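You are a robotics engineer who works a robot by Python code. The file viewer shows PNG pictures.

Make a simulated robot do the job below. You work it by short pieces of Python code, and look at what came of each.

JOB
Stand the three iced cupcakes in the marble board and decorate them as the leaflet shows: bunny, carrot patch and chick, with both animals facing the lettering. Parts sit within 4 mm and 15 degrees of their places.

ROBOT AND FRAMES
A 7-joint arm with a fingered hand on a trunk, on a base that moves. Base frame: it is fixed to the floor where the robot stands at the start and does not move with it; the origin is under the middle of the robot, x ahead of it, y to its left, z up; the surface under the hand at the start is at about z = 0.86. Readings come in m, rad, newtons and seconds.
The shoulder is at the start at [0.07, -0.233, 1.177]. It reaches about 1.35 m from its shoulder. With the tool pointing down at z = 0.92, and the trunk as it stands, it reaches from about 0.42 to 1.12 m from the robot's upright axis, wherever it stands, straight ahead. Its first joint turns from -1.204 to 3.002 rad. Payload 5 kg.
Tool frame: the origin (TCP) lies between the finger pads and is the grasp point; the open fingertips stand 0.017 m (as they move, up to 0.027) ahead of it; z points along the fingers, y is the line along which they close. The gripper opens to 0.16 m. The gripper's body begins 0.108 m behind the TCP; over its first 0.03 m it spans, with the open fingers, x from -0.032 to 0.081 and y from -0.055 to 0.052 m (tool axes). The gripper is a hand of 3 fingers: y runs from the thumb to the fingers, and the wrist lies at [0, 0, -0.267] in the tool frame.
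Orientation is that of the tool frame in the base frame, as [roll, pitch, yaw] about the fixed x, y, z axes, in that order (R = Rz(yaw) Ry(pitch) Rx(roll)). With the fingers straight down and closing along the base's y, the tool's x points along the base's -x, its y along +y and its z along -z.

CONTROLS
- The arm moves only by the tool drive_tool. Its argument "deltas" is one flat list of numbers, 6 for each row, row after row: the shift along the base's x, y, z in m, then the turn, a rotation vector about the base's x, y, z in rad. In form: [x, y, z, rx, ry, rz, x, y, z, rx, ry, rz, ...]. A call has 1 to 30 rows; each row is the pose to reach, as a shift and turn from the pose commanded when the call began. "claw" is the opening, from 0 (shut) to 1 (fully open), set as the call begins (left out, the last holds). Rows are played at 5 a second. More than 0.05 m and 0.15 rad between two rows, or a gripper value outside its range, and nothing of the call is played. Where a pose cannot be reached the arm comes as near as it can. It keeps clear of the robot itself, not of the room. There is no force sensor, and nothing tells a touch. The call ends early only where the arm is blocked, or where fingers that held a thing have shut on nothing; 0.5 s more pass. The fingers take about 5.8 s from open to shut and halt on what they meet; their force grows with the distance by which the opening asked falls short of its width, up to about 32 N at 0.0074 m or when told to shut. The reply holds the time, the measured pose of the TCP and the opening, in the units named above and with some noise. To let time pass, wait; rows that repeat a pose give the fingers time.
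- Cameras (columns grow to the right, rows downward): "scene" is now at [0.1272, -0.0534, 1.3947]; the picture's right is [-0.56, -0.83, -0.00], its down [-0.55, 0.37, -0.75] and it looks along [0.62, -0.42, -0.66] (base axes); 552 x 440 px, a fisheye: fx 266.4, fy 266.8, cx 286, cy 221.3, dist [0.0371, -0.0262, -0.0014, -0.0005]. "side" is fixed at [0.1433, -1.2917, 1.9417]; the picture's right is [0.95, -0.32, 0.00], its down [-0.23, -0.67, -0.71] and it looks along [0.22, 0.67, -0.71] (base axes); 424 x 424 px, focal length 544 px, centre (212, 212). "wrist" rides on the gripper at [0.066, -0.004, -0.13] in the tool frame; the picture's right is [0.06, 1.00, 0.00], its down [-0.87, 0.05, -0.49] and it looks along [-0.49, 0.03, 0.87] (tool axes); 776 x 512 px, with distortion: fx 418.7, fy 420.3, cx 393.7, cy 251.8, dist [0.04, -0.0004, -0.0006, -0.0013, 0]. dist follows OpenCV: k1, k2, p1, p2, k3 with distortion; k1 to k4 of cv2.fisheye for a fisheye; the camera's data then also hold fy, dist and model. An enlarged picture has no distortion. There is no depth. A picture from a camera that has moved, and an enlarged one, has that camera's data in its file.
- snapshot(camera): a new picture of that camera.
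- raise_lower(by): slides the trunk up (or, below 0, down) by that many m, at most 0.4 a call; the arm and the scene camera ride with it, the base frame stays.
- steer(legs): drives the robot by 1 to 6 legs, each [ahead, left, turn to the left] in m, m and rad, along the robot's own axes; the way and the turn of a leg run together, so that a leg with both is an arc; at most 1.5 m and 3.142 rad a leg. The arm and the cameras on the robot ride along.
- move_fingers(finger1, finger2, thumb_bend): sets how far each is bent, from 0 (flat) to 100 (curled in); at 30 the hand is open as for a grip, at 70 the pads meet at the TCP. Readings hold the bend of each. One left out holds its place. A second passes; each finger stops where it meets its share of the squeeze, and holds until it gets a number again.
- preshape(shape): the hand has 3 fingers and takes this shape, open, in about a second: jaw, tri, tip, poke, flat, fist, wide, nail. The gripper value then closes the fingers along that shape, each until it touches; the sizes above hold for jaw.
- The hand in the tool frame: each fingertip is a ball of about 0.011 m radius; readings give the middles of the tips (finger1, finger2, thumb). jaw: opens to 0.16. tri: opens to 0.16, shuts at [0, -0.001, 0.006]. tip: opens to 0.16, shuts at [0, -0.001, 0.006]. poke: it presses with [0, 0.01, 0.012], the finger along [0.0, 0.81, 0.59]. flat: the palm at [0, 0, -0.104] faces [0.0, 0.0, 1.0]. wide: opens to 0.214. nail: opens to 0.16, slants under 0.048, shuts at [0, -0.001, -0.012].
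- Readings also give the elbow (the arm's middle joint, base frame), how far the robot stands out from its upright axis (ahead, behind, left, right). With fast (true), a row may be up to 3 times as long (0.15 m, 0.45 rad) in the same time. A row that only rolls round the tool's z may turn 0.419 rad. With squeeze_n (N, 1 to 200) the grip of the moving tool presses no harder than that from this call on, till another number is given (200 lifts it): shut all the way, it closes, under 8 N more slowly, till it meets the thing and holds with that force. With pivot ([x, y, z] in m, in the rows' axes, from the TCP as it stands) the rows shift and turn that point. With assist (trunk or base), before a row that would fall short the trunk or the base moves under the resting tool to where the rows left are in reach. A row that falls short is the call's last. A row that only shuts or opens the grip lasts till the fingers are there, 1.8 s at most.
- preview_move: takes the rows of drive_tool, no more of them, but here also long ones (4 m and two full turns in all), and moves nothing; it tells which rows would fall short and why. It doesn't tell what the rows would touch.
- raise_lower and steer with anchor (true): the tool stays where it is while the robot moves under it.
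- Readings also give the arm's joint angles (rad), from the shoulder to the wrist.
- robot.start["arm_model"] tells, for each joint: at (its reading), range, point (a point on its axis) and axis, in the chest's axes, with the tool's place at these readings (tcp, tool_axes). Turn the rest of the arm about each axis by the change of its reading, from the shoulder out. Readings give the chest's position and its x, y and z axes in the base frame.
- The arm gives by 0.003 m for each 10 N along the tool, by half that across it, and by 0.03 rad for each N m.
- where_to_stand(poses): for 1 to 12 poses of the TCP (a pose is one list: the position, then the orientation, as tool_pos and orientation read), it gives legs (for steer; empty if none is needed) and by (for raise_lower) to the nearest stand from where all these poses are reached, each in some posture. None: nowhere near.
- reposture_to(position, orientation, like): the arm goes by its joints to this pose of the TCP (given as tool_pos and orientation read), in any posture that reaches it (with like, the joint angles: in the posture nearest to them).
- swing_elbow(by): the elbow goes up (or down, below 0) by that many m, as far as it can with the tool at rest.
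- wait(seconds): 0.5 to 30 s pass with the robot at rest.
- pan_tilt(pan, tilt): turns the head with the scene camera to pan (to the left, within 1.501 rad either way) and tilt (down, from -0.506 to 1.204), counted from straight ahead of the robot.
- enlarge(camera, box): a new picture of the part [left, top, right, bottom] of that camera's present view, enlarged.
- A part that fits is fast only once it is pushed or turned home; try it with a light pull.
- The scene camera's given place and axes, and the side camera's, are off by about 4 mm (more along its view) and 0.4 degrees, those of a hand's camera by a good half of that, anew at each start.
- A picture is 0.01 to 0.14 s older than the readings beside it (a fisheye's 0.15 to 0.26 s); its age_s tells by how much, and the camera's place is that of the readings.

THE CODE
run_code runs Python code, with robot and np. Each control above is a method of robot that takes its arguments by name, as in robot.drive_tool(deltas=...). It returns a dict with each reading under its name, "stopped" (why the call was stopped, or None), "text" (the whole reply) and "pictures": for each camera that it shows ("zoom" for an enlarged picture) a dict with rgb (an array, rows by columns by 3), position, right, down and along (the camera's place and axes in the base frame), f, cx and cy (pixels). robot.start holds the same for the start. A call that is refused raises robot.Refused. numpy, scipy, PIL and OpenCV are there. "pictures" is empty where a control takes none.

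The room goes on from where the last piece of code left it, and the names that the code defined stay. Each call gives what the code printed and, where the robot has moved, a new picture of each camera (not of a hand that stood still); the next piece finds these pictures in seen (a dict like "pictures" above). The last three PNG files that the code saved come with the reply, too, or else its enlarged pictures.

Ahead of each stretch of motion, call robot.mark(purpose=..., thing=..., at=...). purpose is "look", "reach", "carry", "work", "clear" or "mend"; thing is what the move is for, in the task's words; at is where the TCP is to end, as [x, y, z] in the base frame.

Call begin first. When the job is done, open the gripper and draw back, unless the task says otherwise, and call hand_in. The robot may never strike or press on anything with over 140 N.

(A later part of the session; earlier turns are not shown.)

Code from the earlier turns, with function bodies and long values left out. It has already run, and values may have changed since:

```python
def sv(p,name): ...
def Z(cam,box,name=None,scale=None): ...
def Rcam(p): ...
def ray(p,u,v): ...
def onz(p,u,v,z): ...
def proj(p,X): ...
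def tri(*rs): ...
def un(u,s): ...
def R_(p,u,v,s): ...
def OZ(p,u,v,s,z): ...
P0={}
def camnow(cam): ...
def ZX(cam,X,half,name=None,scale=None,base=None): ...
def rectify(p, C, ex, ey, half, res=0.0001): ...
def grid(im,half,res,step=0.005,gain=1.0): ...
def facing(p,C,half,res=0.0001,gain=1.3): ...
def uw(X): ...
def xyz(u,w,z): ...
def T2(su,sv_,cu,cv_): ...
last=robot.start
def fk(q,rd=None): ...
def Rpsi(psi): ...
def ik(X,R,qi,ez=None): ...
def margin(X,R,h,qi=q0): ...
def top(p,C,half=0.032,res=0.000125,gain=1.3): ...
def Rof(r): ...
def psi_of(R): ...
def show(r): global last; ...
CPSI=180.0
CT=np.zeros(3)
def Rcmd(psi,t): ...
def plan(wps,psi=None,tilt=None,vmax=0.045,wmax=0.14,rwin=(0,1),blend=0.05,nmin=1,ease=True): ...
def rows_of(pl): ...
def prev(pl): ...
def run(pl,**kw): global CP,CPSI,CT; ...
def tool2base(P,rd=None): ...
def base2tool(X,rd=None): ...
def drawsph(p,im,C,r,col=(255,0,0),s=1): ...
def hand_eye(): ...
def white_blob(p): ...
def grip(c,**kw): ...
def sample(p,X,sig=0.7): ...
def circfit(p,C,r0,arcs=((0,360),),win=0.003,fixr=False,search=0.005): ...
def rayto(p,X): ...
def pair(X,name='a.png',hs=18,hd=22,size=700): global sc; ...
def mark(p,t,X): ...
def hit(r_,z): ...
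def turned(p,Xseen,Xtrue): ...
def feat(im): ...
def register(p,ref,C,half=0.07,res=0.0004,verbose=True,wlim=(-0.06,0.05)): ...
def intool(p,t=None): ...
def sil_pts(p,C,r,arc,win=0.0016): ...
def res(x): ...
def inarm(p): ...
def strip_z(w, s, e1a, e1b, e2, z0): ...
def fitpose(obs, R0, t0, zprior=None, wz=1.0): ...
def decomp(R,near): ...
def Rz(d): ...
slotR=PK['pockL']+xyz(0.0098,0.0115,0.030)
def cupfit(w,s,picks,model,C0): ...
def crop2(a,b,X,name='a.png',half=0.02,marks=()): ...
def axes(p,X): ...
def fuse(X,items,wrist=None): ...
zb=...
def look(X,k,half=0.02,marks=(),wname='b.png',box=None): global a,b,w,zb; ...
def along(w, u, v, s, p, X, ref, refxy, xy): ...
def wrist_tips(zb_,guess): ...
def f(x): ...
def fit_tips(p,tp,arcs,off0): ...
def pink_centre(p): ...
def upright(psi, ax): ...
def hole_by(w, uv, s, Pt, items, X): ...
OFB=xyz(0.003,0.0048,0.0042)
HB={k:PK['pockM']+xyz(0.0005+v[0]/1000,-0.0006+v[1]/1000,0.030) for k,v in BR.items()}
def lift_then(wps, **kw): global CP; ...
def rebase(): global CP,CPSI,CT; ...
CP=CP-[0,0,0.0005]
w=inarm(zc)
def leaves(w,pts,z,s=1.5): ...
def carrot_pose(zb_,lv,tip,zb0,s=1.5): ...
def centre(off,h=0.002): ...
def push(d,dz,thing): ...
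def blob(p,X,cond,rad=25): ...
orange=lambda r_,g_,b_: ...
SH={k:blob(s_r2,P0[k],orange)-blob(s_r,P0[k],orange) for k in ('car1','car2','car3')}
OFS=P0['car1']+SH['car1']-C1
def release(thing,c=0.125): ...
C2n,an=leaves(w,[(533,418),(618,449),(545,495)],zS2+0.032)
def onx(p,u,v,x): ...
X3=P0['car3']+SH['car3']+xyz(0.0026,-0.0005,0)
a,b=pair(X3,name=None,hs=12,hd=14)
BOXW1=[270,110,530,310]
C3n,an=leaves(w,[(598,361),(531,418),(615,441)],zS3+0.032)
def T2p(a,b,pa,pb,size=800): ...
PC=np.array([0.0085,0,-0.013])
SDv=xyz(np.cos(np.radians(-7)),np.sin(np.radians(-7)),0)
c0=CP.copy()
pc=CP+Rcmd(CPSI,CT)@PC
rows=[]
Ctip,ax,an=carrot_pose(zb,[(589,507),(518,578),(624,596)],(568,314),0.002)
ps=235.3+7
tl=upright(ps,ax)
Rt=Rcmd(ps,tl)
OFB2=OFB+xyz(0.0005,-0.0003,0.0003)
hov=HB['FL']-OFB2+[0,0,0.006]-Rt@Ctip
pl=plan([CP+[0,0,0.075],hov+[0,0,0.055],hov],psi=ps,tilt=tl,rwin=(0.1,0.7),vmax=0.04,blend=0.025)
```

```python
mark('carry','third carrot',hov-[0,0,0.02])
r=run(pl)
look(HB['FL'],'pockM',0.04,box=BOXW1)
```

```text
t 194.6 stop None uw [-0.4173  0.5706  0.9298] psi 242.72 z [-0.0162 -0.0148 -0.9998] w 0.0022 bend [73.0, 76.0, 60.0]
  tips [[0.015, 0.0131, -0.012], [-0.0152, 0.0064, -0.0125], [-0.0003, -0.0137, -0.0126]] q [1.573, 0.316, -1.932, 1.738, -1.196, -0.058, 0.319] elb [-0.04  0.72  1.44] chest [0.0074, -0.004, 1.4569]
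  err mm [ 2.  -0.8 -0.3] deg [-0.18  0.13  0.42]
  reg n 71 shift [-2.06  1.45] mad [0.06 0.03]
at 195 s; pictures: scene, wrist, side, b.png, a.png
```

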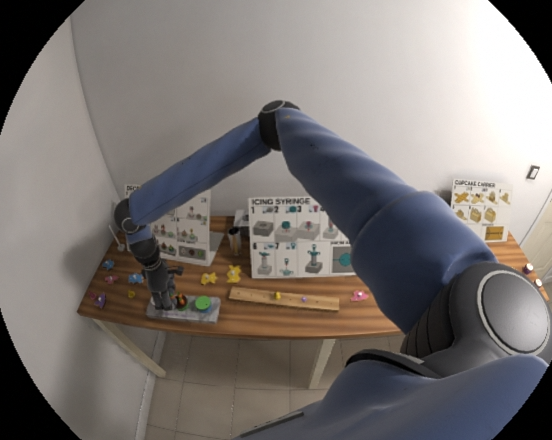

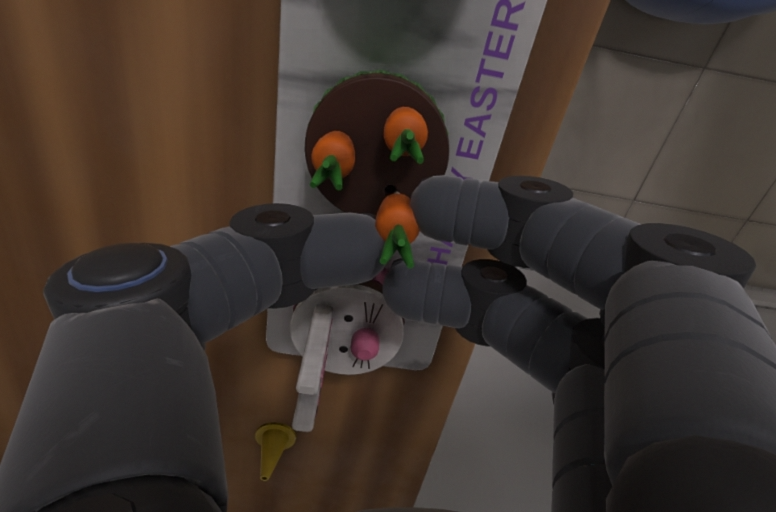

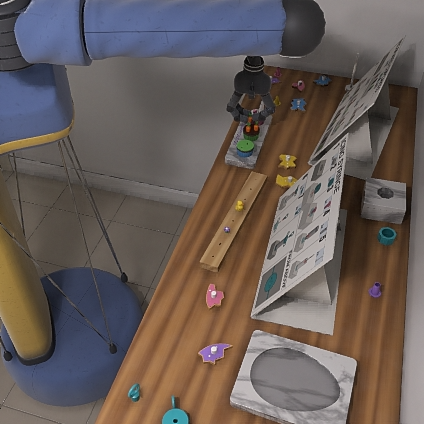

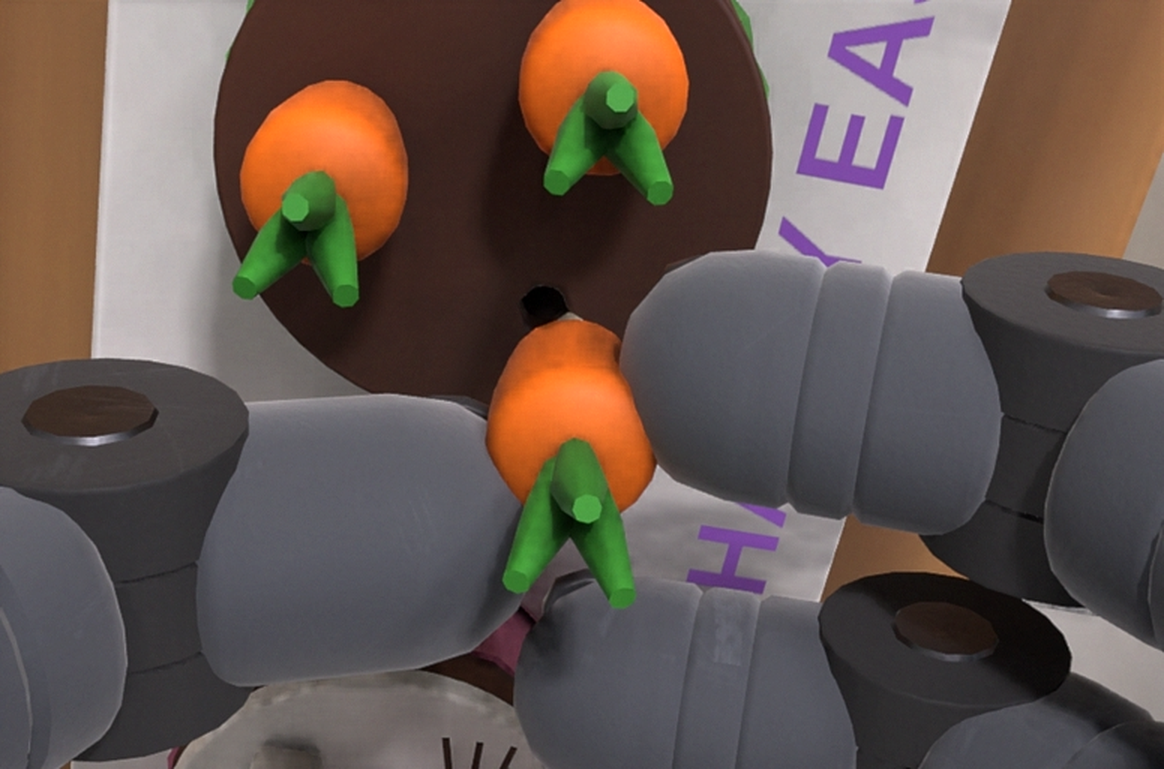

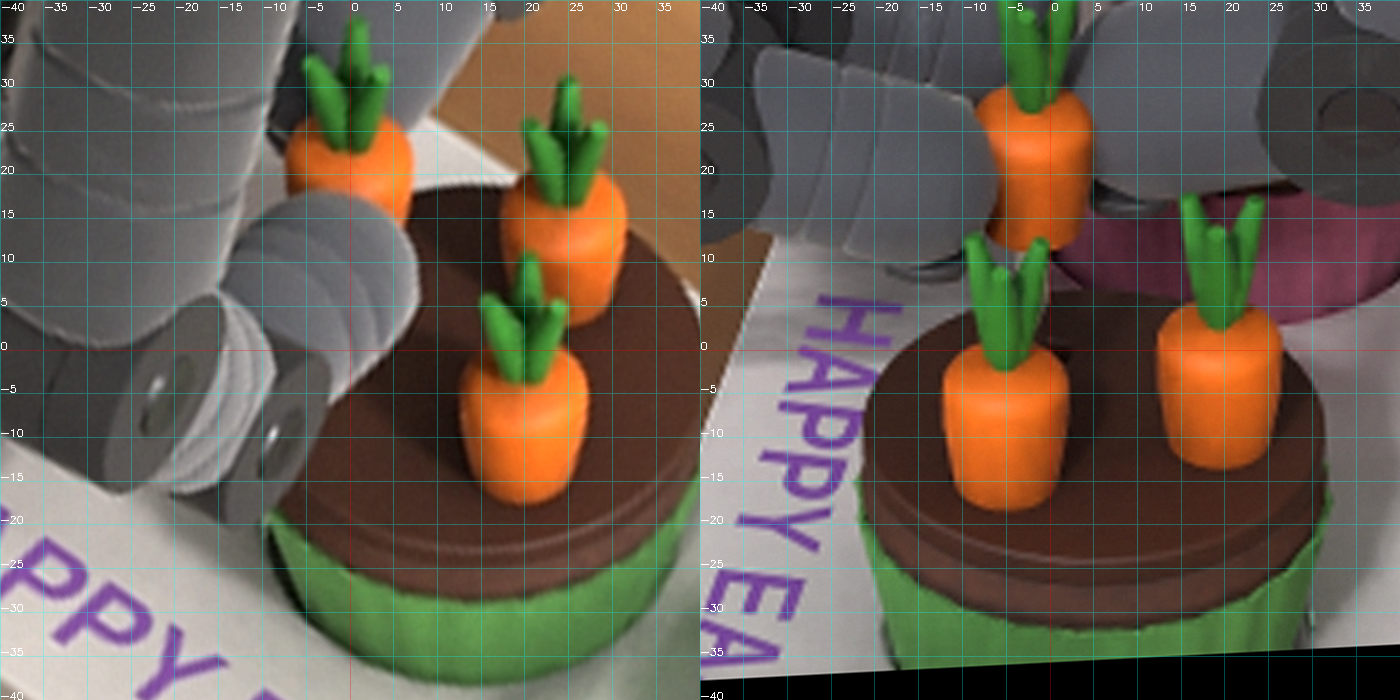

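```python
tipw=CP+Rof(last)@Ctip; Hw=OZ(w,544,306,1.5,tipw[2]-0.006);print(uw(tipw-Hw)*1000)
cB,anB=leaves(w,[(295,207),(244,287),(346,295)],Hw[2]+0.032);cF,anF=leaves(w,[(620,98),(556,183),(659,191)],Hw[2]+0.032);print(uw(cB-Hw),uw(cF-Hw),anB,anF)
off=fuse(HB['FL'],[(a,(-0.1,0),(1,0)),(b,(-1.8,0),(1,0))],(w,Hw,tipw-Hw,1))
off=tipw-Hw;off[2]=0.0058
r=centre(off)
look(HB['FL'],'pockM',0.04,box=BOXW1)
```

```text
[ 2.0187 -1.9052  6.    ]
[0.0126 0.0218 0.032 ] [ 0.0251 -0.0002  0.032 ] 6.150104115176902 5.185049017514837
  offset [ 1.3969 -1.7936  4.5525] res [ 0.    0.   -0.23  0.    0.23  0.  ]
t 195.2 stop None uw [-0.4199  0.5733  0.9268] psi 242.72 z [-0.0162 -0.0148 -0.9998] w 0.0022 bend [73.0, 76.0, 60.0]
  tips [[0.015, 0.0131, -0.012], [-0.0152, 0.0064, -0.0125], [-0.0003, -0.0137, -0.0126]] q [1.567, 0.314, -1.934, 1.728, -1.192, -0.058, 0.311] elb [-0.04  0.72  1.44] chest [0.0074, -0.0039, 1.4569]
  err mm [1.4 0.  0.5] deg [-0.18  0.13  0.42]
  reg n 66 shift [-1.74  1.68] mad [0.05 0.02]
at 195 s; pictures: scene, wrist, side, b.png, a.png
```

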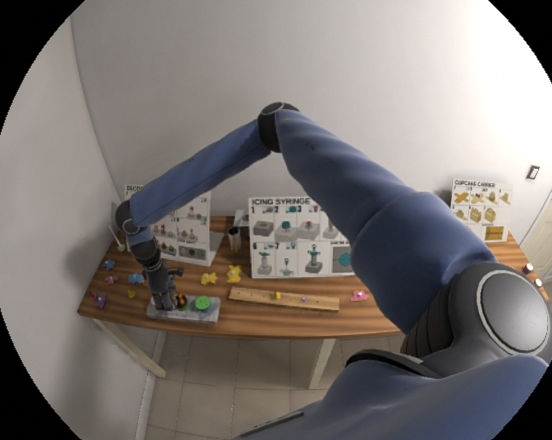

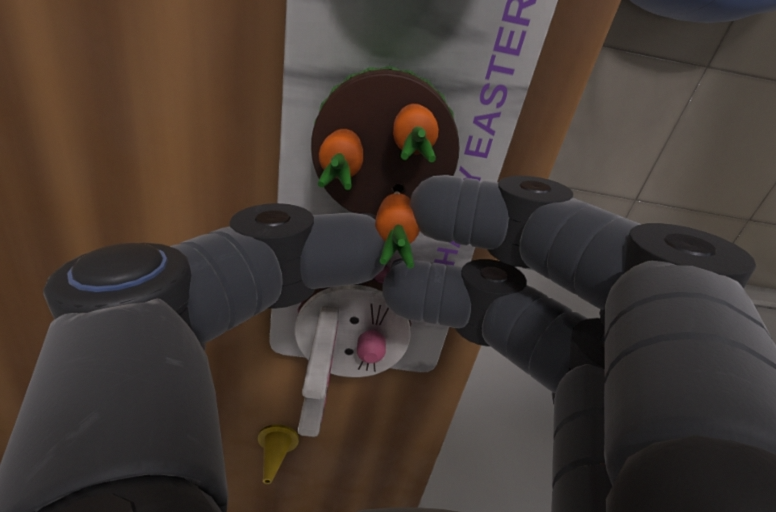

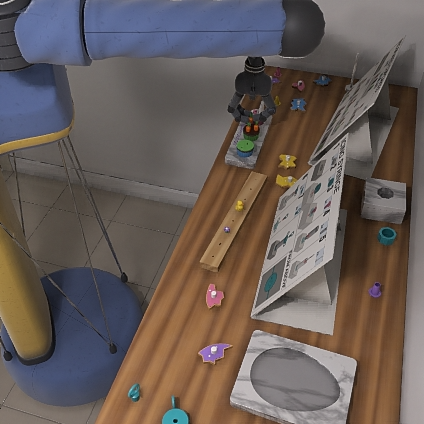

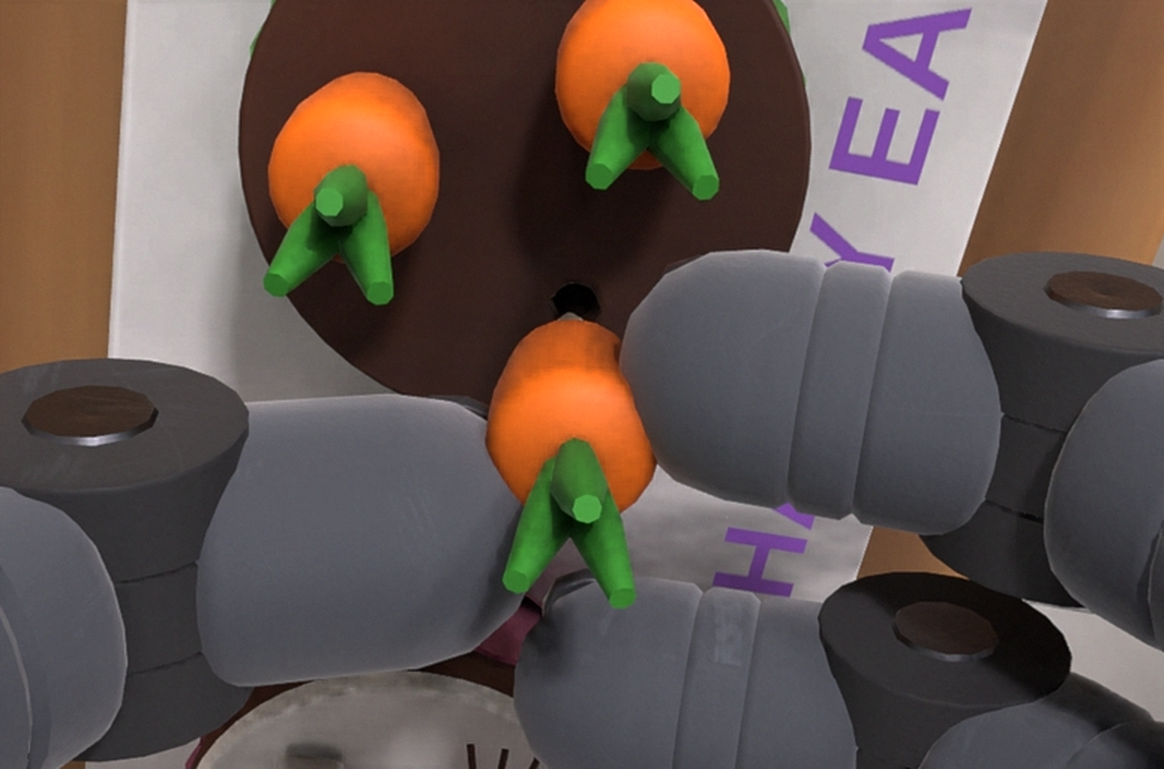

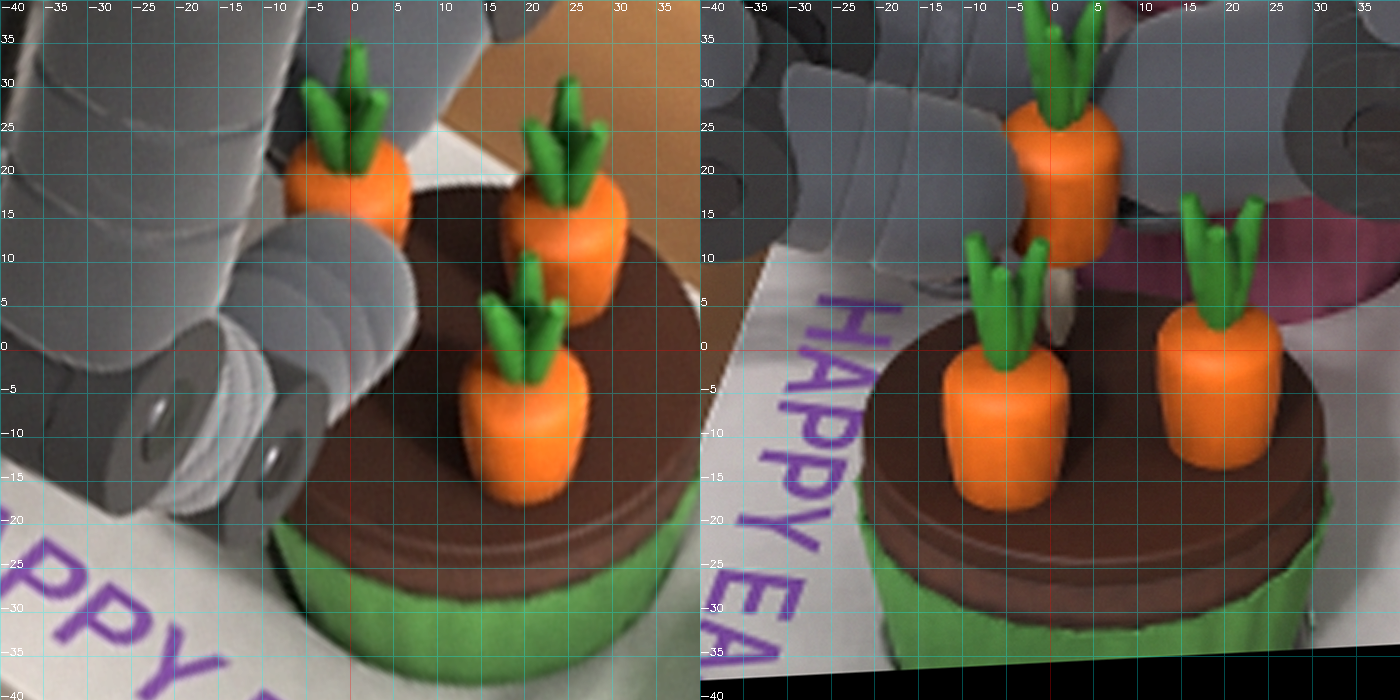

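```python
tipw=CP+Rof(last)@Ctip; Hw=OZ(w,576,303,1.5,tipw[2]-0.0017);d=Hw-tipw;d[2]=0;print(uw(d)*1000)
r=push(d*0.85,0.0162,'third carrot')
look(HB['FL'],'pockM',0.04,box=BOXW1)
```

```text
[ 0.563  -0.6956  0.    ]
t 196.7 stop None uw [-0.4219  0.5715  0.9119] psi 242.54 z [-0.0174 -0.0139 -0.9998] w 0.0022 bend [73.0, 76.0, 60.0]
  tips [[0.015, 0.0131, -0.012], [-0.0152, 0.0064, -0.0125], [-0.0003, -0.0137, -0.0126]] q [1.55, 0.307, -1.941, 1.714, -1.18, -0.072, 0.302] elb [-0.04  0.72  1.43] chest [0.0073, -0.0041, 1.4569]
  err mm [-1.  -1.2  1.8] deg [-0.13  0.19  0.25]
  reg n 54 shift [-1.56  1.71] mad [0.04 0.03]
at 197 s; pictures: scene, wrist, side, b.png, a.png
```

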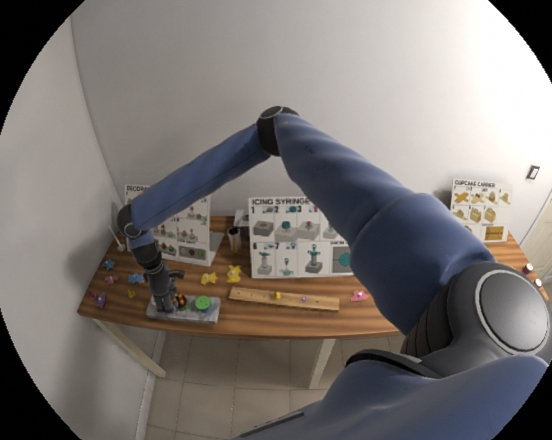

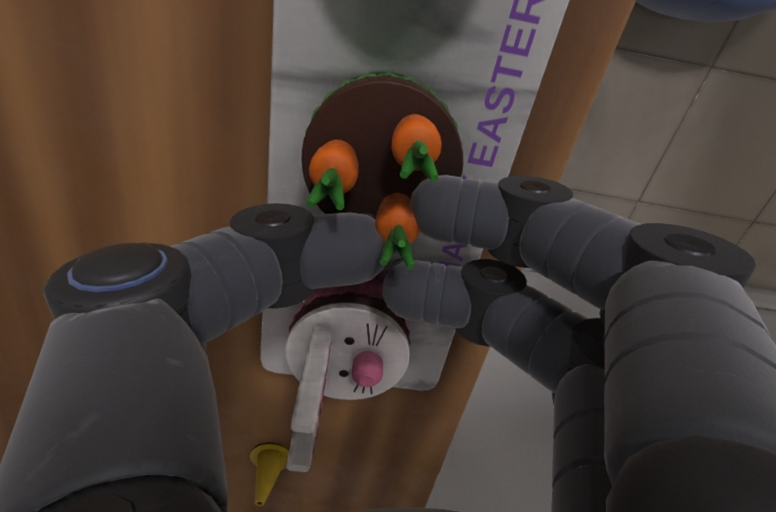

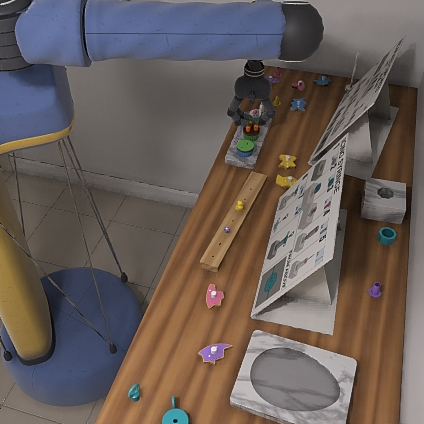

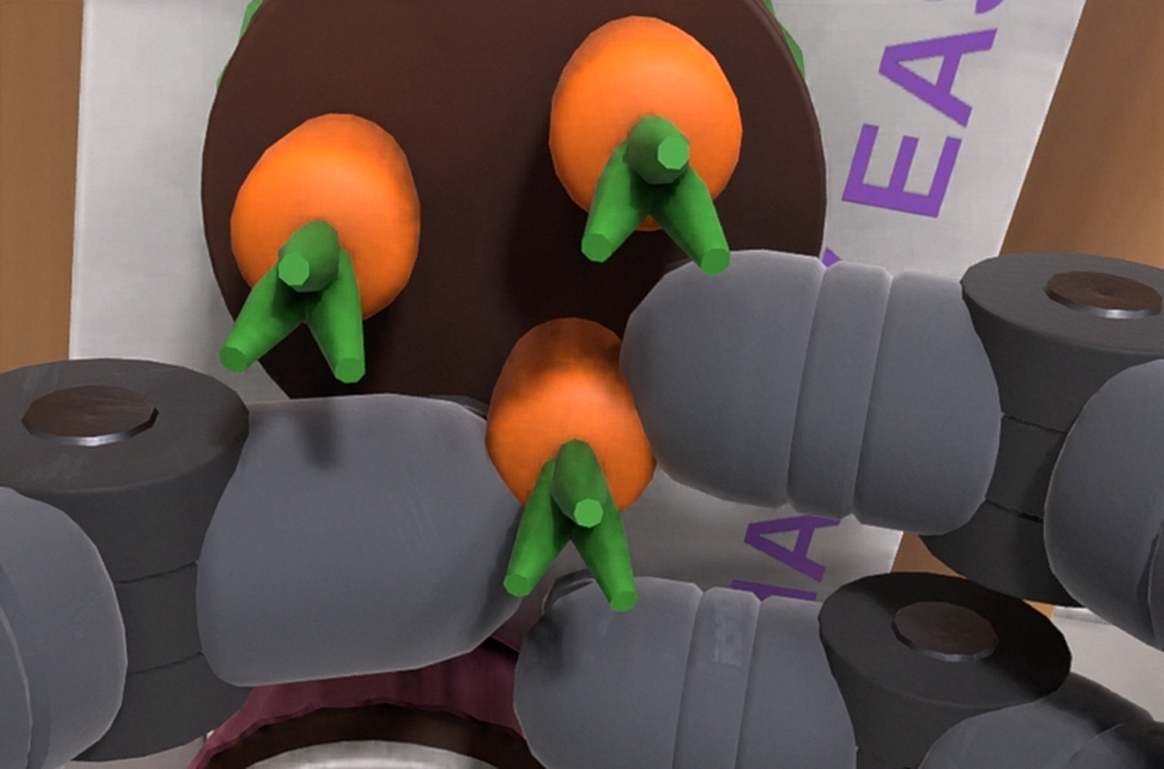

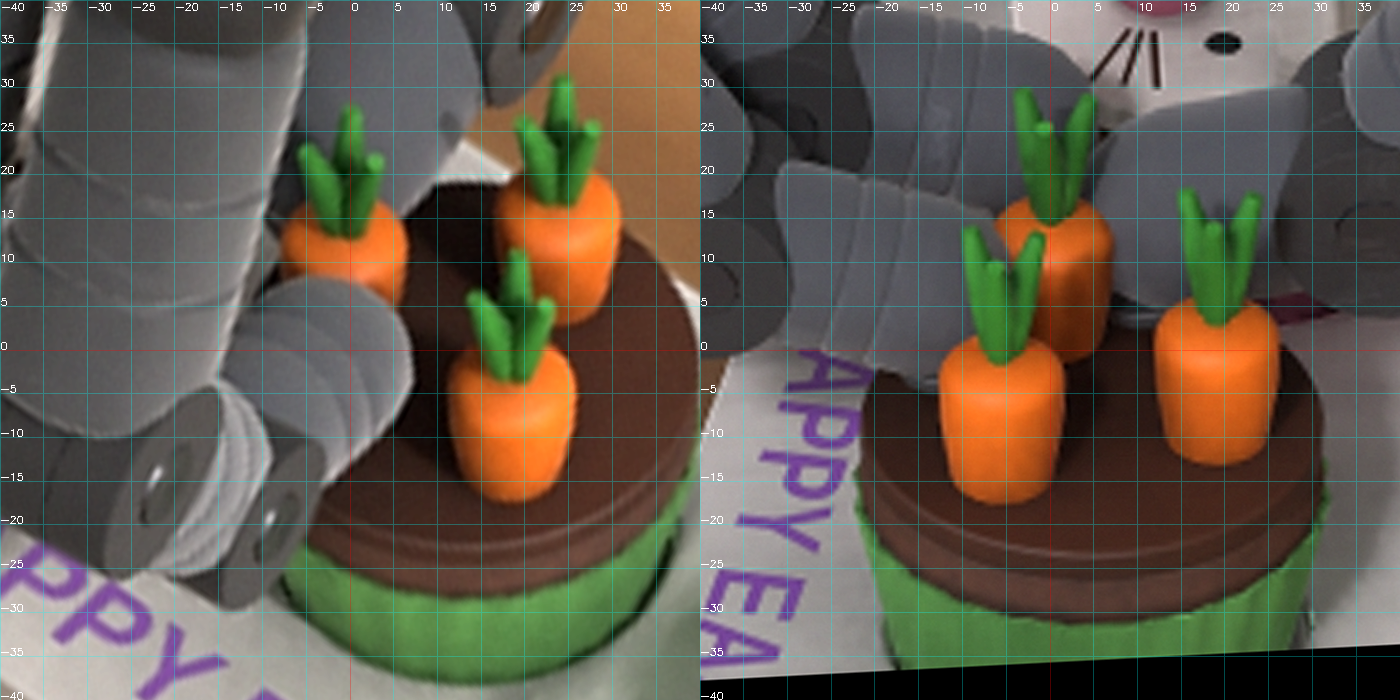

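```python
def T3(X,pa,pb):
    rs=[]
    for p,(dx,dy) in ((a,pa),(b,pb)):
        ex,ey,_=axes(p,X);Q=X+ex*dx/1000+ey*dy/1000;o=np.array(p['position']);d=Q-o;rs.append((o,d/np.linalg.norm(d)))
    Y,e=tri(*rs);return Y,e[0]
for k,pa_,pb_ in (('FL',(-0.7,23.7),(0.17,27.7)),('FR',(18.7,7.1),(-5.6,11.9)),('B',(24.0,27.2),(19.2,16.2))):
    Y,e=T3(HB['FL'],pa_,pb_);print(k,np.round(uw(Y-HB[k])*1000,1),round(e*1000,2))
for k,pa_,pb_ in (('FR',(20.0,6.9),(-5.1,11.1)),('B',(24.7,27.1),(19.5,15.8))):
    Y,e=T3(HB['FL'],pa_,pb_);print('before',k,np.round(uw(Y-HB[k])*1000,1),round(e*1000,2))
```

```text
FL [-1.4  0.7 34.1] 1.22
FR [-0.6 -0.6 31.9] 0.34
B [-0.1  0.4 31.9] 0.38
before FR [ 0.5  0.1 31.7] 0.33
before B [ 0.4  0.8 31.8] 0.37
at 197 s; pictures: none, as the robot has not moved
```

```python
tg=CP+xyz(0.0011,0.0005,-0.0018)
mark('work','third carrot',tg)
r=run([(CP+xyz(0.0009,0.0004,-0.0007),CPSI,CT),(tg,CPSI,CT)])
look(HB['FL'],'pockM',0.04,box=BOXW1)
```

```text
t 197.4 stop None uw [-0.4216  0.5712  0.9111] psi 242.54 z [-0.0174 -0.0139 -0.9998] w 0.0026 bend [73.0, 76.0, 60.0]
  tips [[0.015, 0.0131, -0.012], [-0.0152, 0.0064, -0.0125], [-0.0003, -0.0137, -0.0126]] q [1.548, 0.311, -1.941, 1.714, -1.18, -0.073, 0.3] elb [-0.04  0.72  1.43] chest [0.0069, -0.004, 1.4569]
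  err mm [-1.8 -2.   2.8] deg [-0.13  0.19  0.25]
  reg n 50 shift [-1.56  1.63] mad [0.04 0.03]
at 197 s; pictures: scene, wrist, side, b.png, a.png
```

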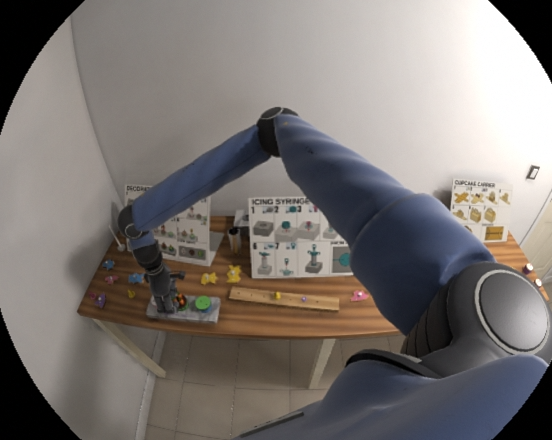

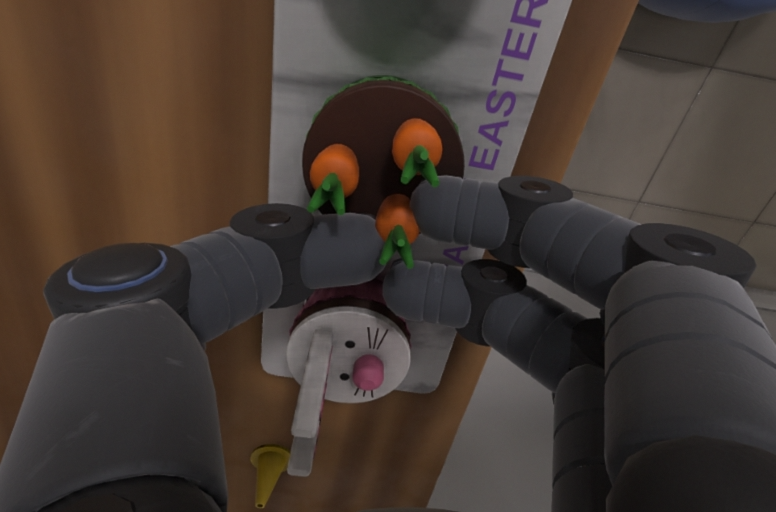

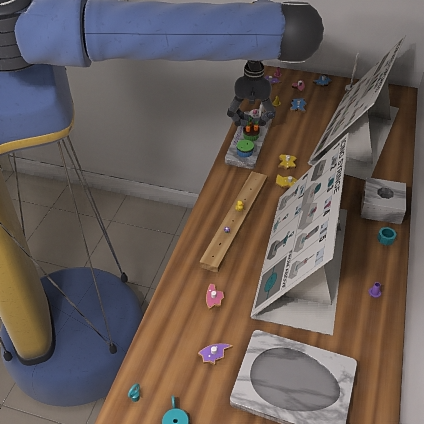

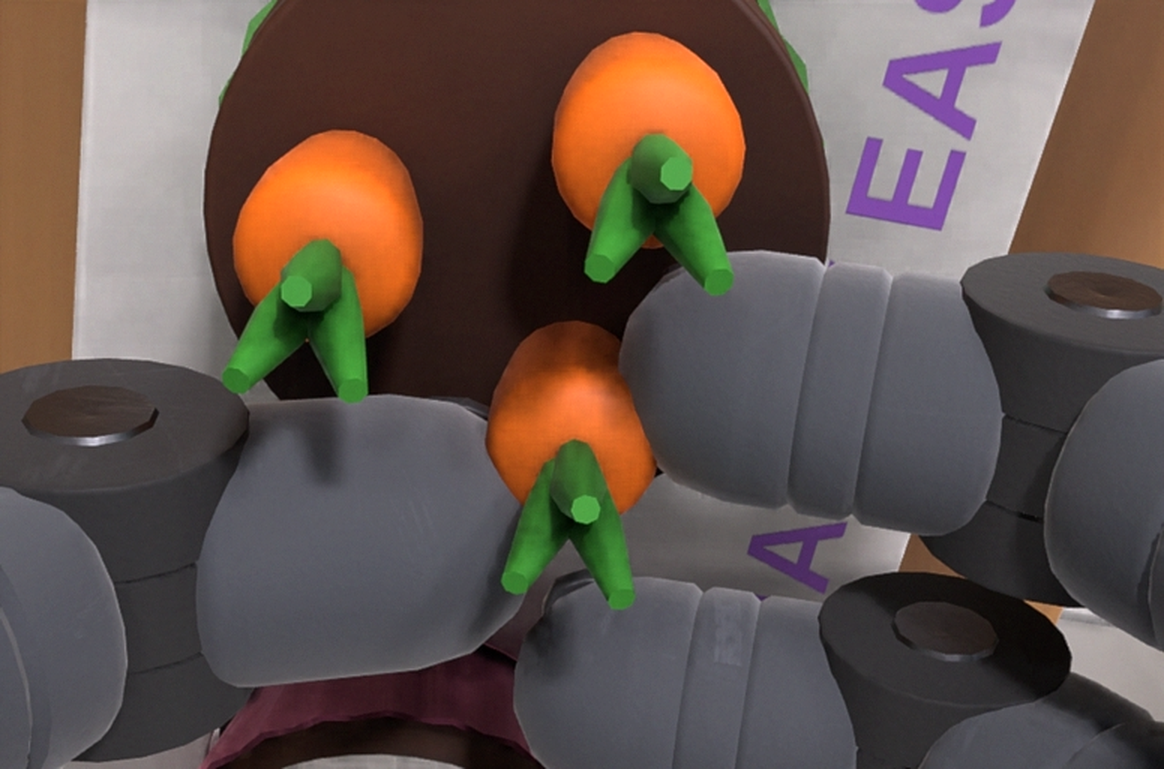

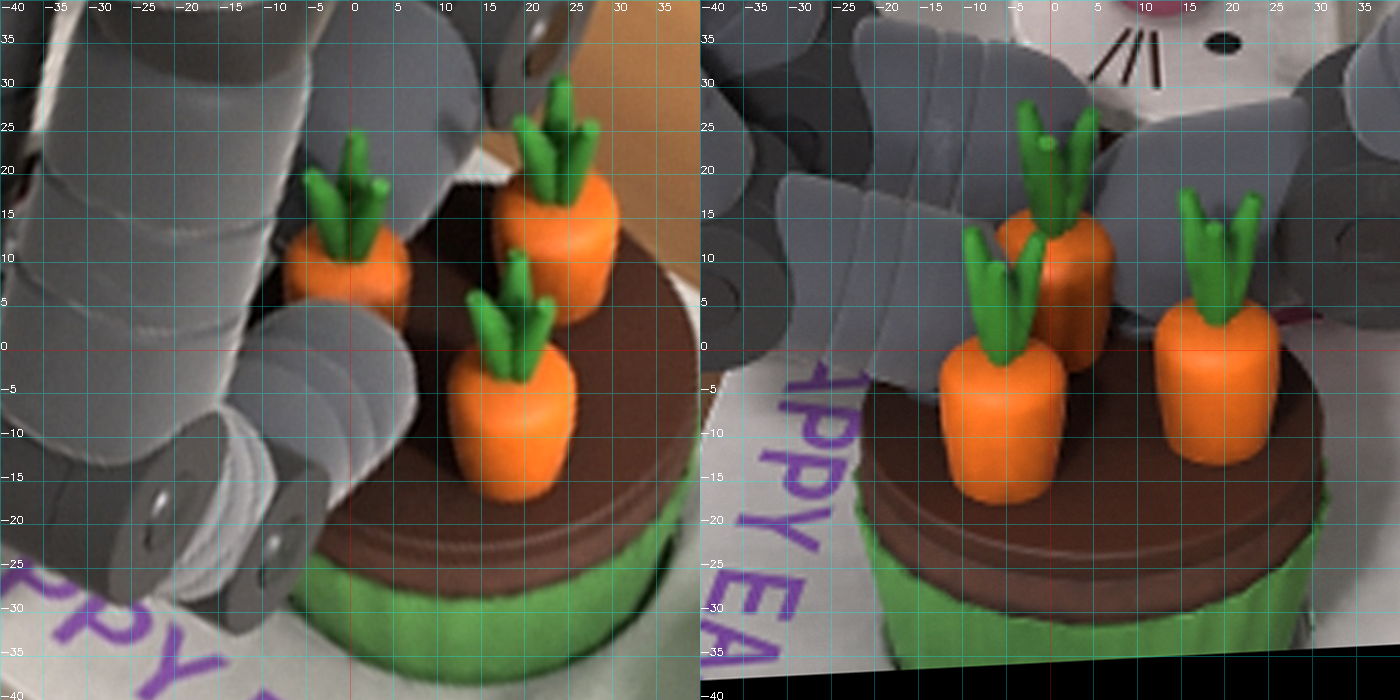

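```python
Y,e=T3(HB['FL'],(0,20.9),(0.53,26.1));print(np.round(uw(Y-HB['FL'])*1000,1),e)
r=release('third carrot')
look(HB['FL'],'pockM',0.04,box=BOXW1);import shutil;shutil.copy('a.png','c.png')
XC=P0['chickhead']+SH['car2']+xyz(0.0035,-0.0008,0)
a,b=pair(XC,name=None,hs=12,hd=14);crop2(a,b,XC,half=0.03)
print(uw(XC))
```

```text
[-0.5  0.6 32. ] 0.0003230155903164213
t 198.9 stop None uw [-0.4213  0.5716  0.9111] psi 242.60 z [-0.0165 -0.0128 -0.9998] w 0.0234 bend [69.0, 71.0, 55.0]
  tips [[0.0151, 0.0234, -0.0113], [-0.0151, 0.02, -0.0124], [-0.0005, -0.0248, -0.0127]] q [1.548, 0.309, -1.943, 1.712, -1.18, -0.073, 0.3] elb [-0.04  0.72  1.43] chest [0.0069, -0.004, 1.4569]
  err mm [-1.6 -1.6  2.8] deg [-0.06  0.14  0.31]
  reg n 39 shift [-1.64  1.66] mad [0.02 0.02]
[-0.0623  0.6317  0.9106]
at 199 s; pictures: scene, wrist, side, b.png, c.png, a.png
```

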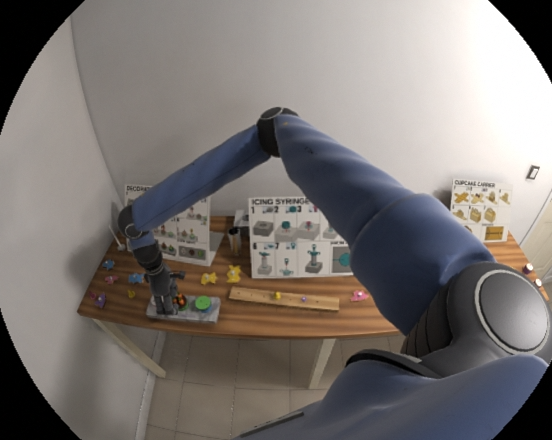

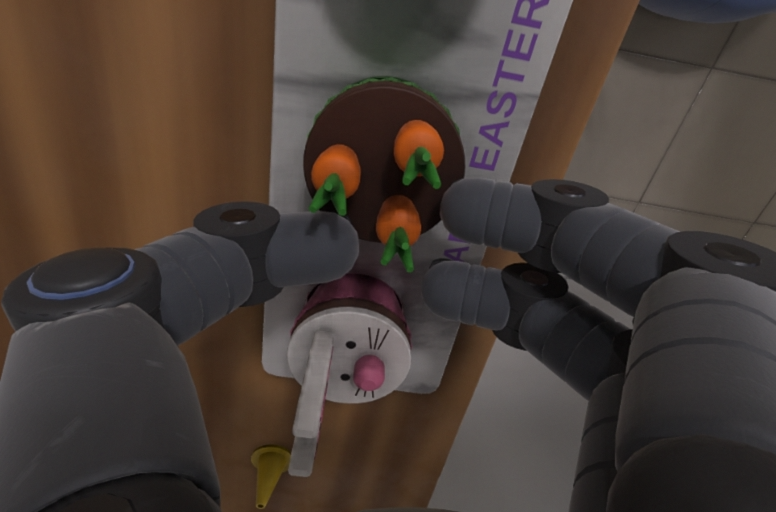

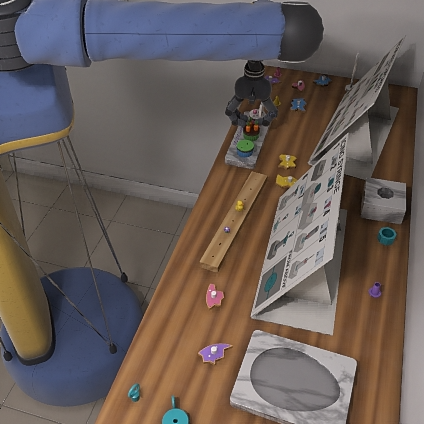

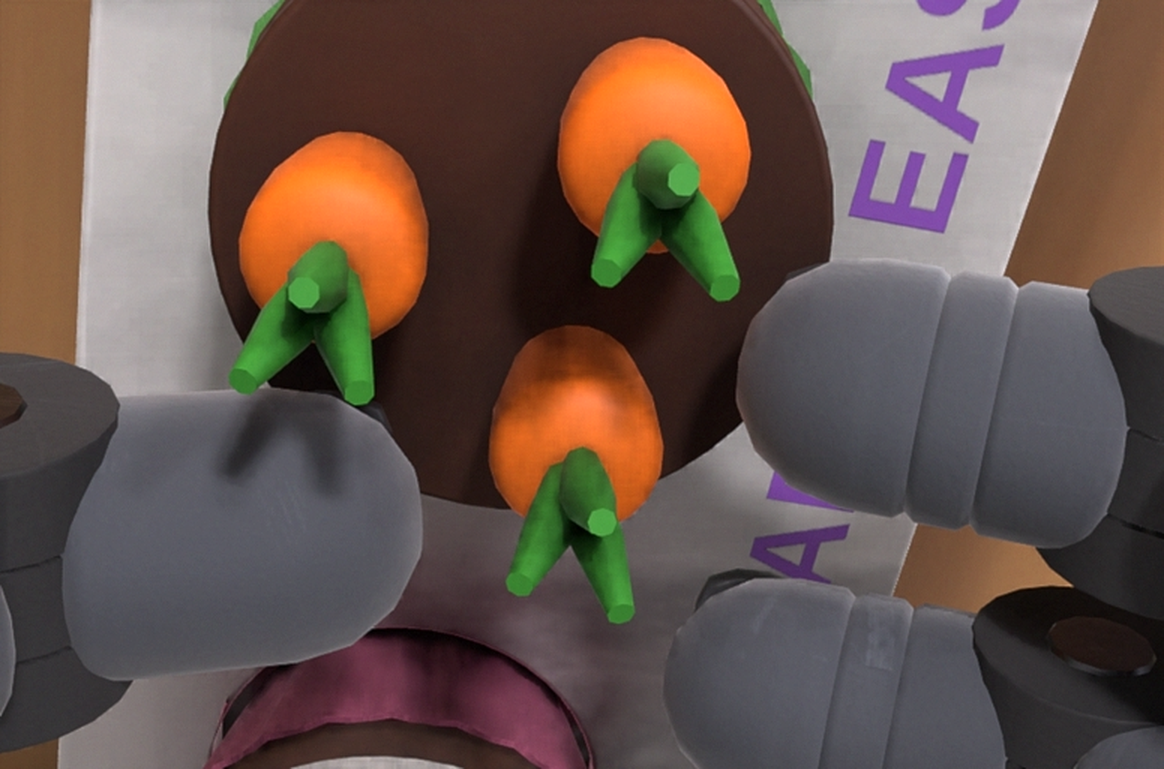

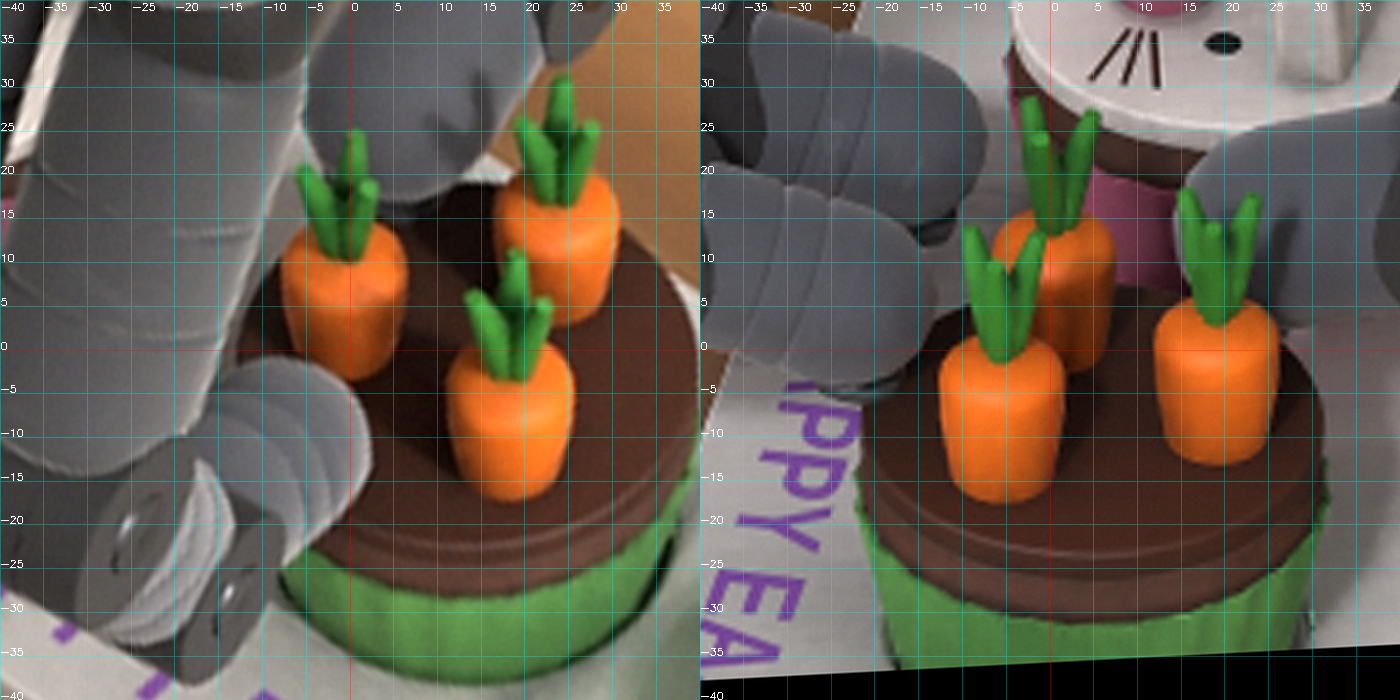

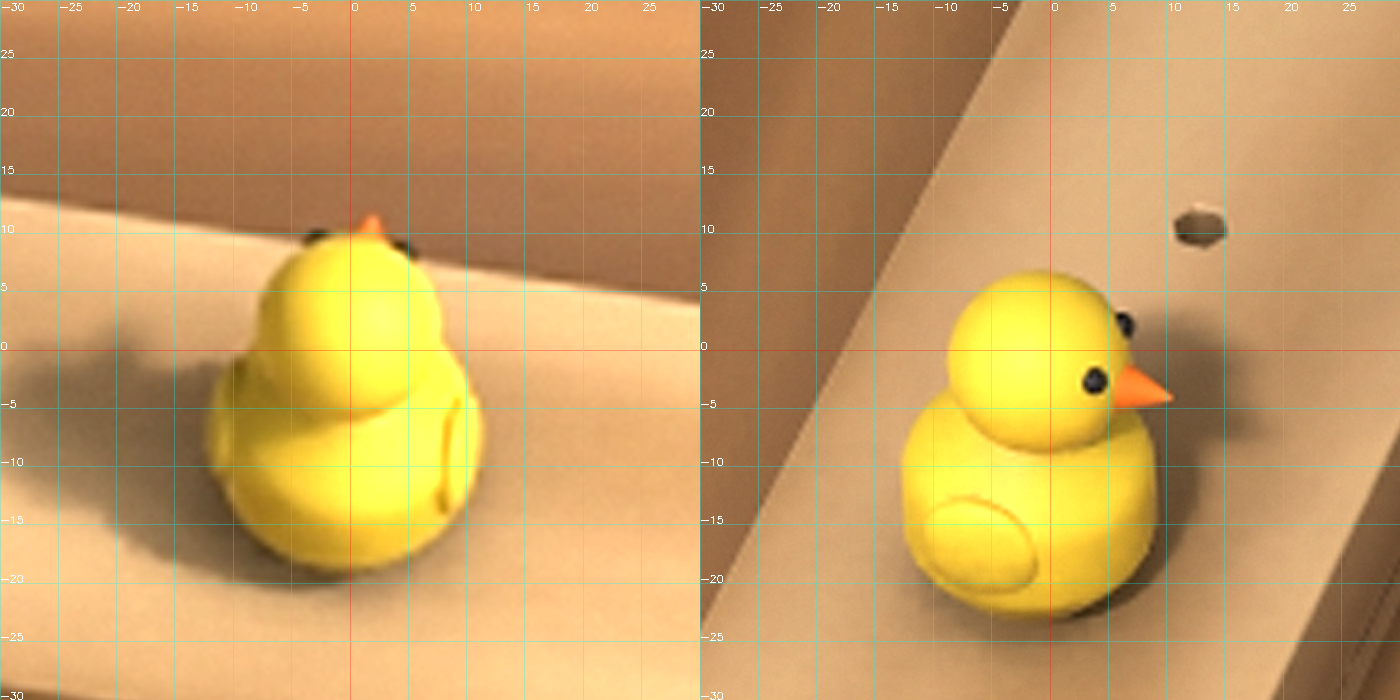

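```python
Hd,e=T3(XC,(-0.05,2.2),(-1.0,-1.0));Bk,e2=T3(XC,(1.9,11.7),(10.5,-4.1));print(uw(Hd),e,uw(Bk-Hd),e2)
fdir=xyz(np.cos(np.radians(83)),np.sin(np.radians(83)),0)
# chick's slot from the two carrots' holes as the arm saw them
CK=(C3n+xyz(0.0009,-0.0003,0))-SDv*0.184
print(uw(CK),uw(C2n+xyz(0.0015,-0.0005,0)-SDv*0.046),uw(Hd-OFS-fdir*0.001))
CK=(CK+C2n+xyz(0.0015,-0.0005,0)-SDv*0.046)/2;CK[2]=0.880
PCH=np.array([0.0003,0.0028,0])
ps=235.3+173
hov=CK-Rpsi(ps)@PCH+[0,0,0.032]
pl=plan([CP+xyz(-0.001,-0.001,0.085),hov+[0,0,0.065],hov],psi=ps,tilt=[0,0,0],rwin=(0.13,0.93),vmax=0.045,blend=0.03)
for p_ in pl: print(np.round(uw(p_[0]),3),round(p_[1]))
prev(pl)
```

```text
[-0.0614  0.6321  0.9115] 0.0016362639161419412 [ 0.0012  0.012  -0.0007] 0.0016532970880531869
[-0.065   0.6273  0.9111] [-0.065   0.6274  0.9114] [-0.0634  0.6273  0.9115]
[-0.42   0.573  0.913] 242
[-0.42   0.573  0.921] 242
[-0.42   0.573  0.934] 242
[-0.42   0.573  0.952] 242
[-0.42   0.573  0.97 ] 242
[-0.412  0.574  0.986] 249
[-0.396  0.576  0.992] 257
[-0.378  0.579  0.991] 265
[-0.36   0.581  0.991] 273
[-0.342  0.584  0.99 ] 280
[-0.324  0.586  0.989] 288
[-0.306  0.589  0.988] 296
[-0.288  0.592  0.987] 304
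[-0.27   0.594  0.986] 311
[-0.252  0.597  0.986] 319
[-0.234  0.6    0.985] 327
[-0.216  0.602  0.984] 335
[-0.198  0.605  0.983] 342
[-0.18   0.608  0.982] 350
[-0.162  0.61   0.981] 358
[-0.144  0.613  0.981] 366
[-0.126  0.616  0.98 ] 373
[-0.108  0.618  0.979] 381
[-0.09   0.621  0.978] 389
[-0.074  0.623  0.971] 397
[-0.066  0.624  0.955] 404
[-0.065  0.625  0.938] 408
[-0.065  0.625  0.925] 408
[-0.065  0.625  0.916] 408
[-0.065  0.625  0.912] 408
30 rows; every row is in reach
fingertips at the last pose, as now bent (base frame): [[0.577, -0.306, 0.925], [0.555, -0.327, 0.925], [0.532, -0.286, 0.926]]
at 199 s; pictures: scene, wrist, side
```

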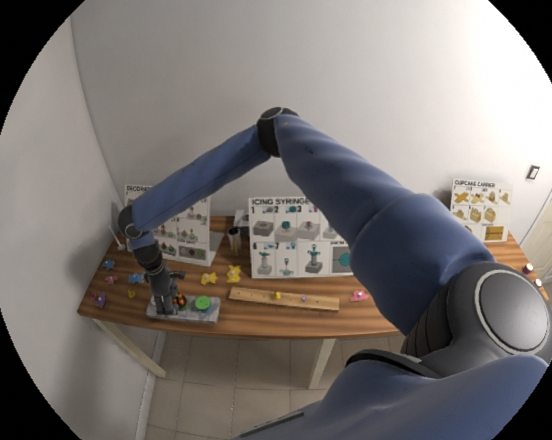

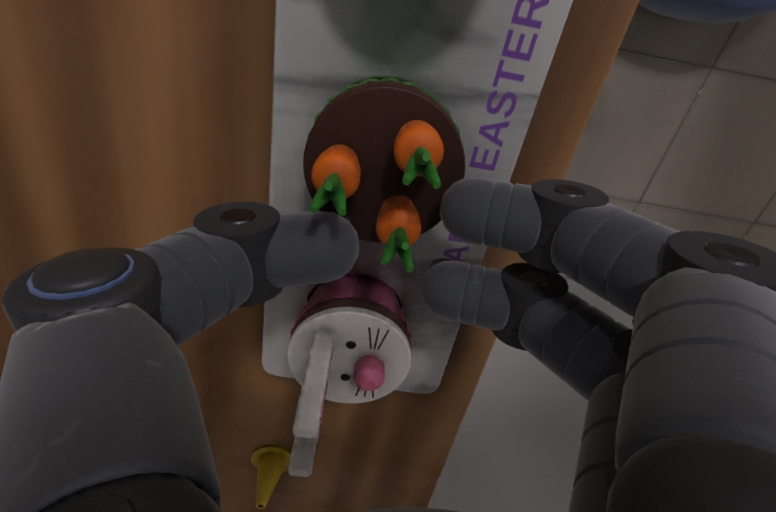

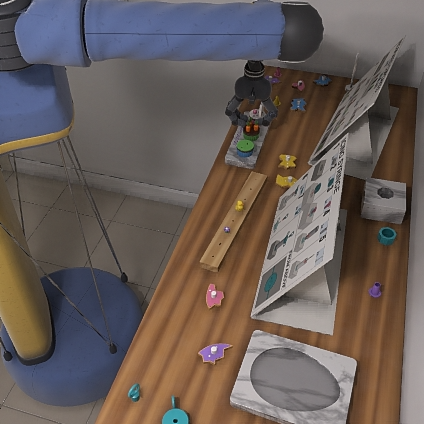

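```python
mark('reach','chick',hov-[0,0,0.032])
r=run(pl,claw=0.2)
BOXC=[270,135,530,335]
look(XC,None,0.04,box=BOXC)
```

```text
t 205.3 stop None uw [-0.0648  0.6239  0.9122] psi 48.24 z [-0.0027 -0.0053 -1.    ] w 0.0305 bend [67.0, 67.0, 52.0]
  tips [[0.0152, 0.0259, -0.0127], [-0.0147, 0.0258, -0.0114], [0.0004, -0.0276, -0.0129]] q [1.67, 0.915, -2.178, 2.185, -1.094, -0.244, -2.794] elb [0.29 0.73 1.47] chest [0.0051, -0.0059, 1.4583]
  err mm [ 0.3 -0.6  0.2] deg [-0.3   0.15 -0.06]
at 205 s; pictures: scene, wrist, side, b.png, a.png
```

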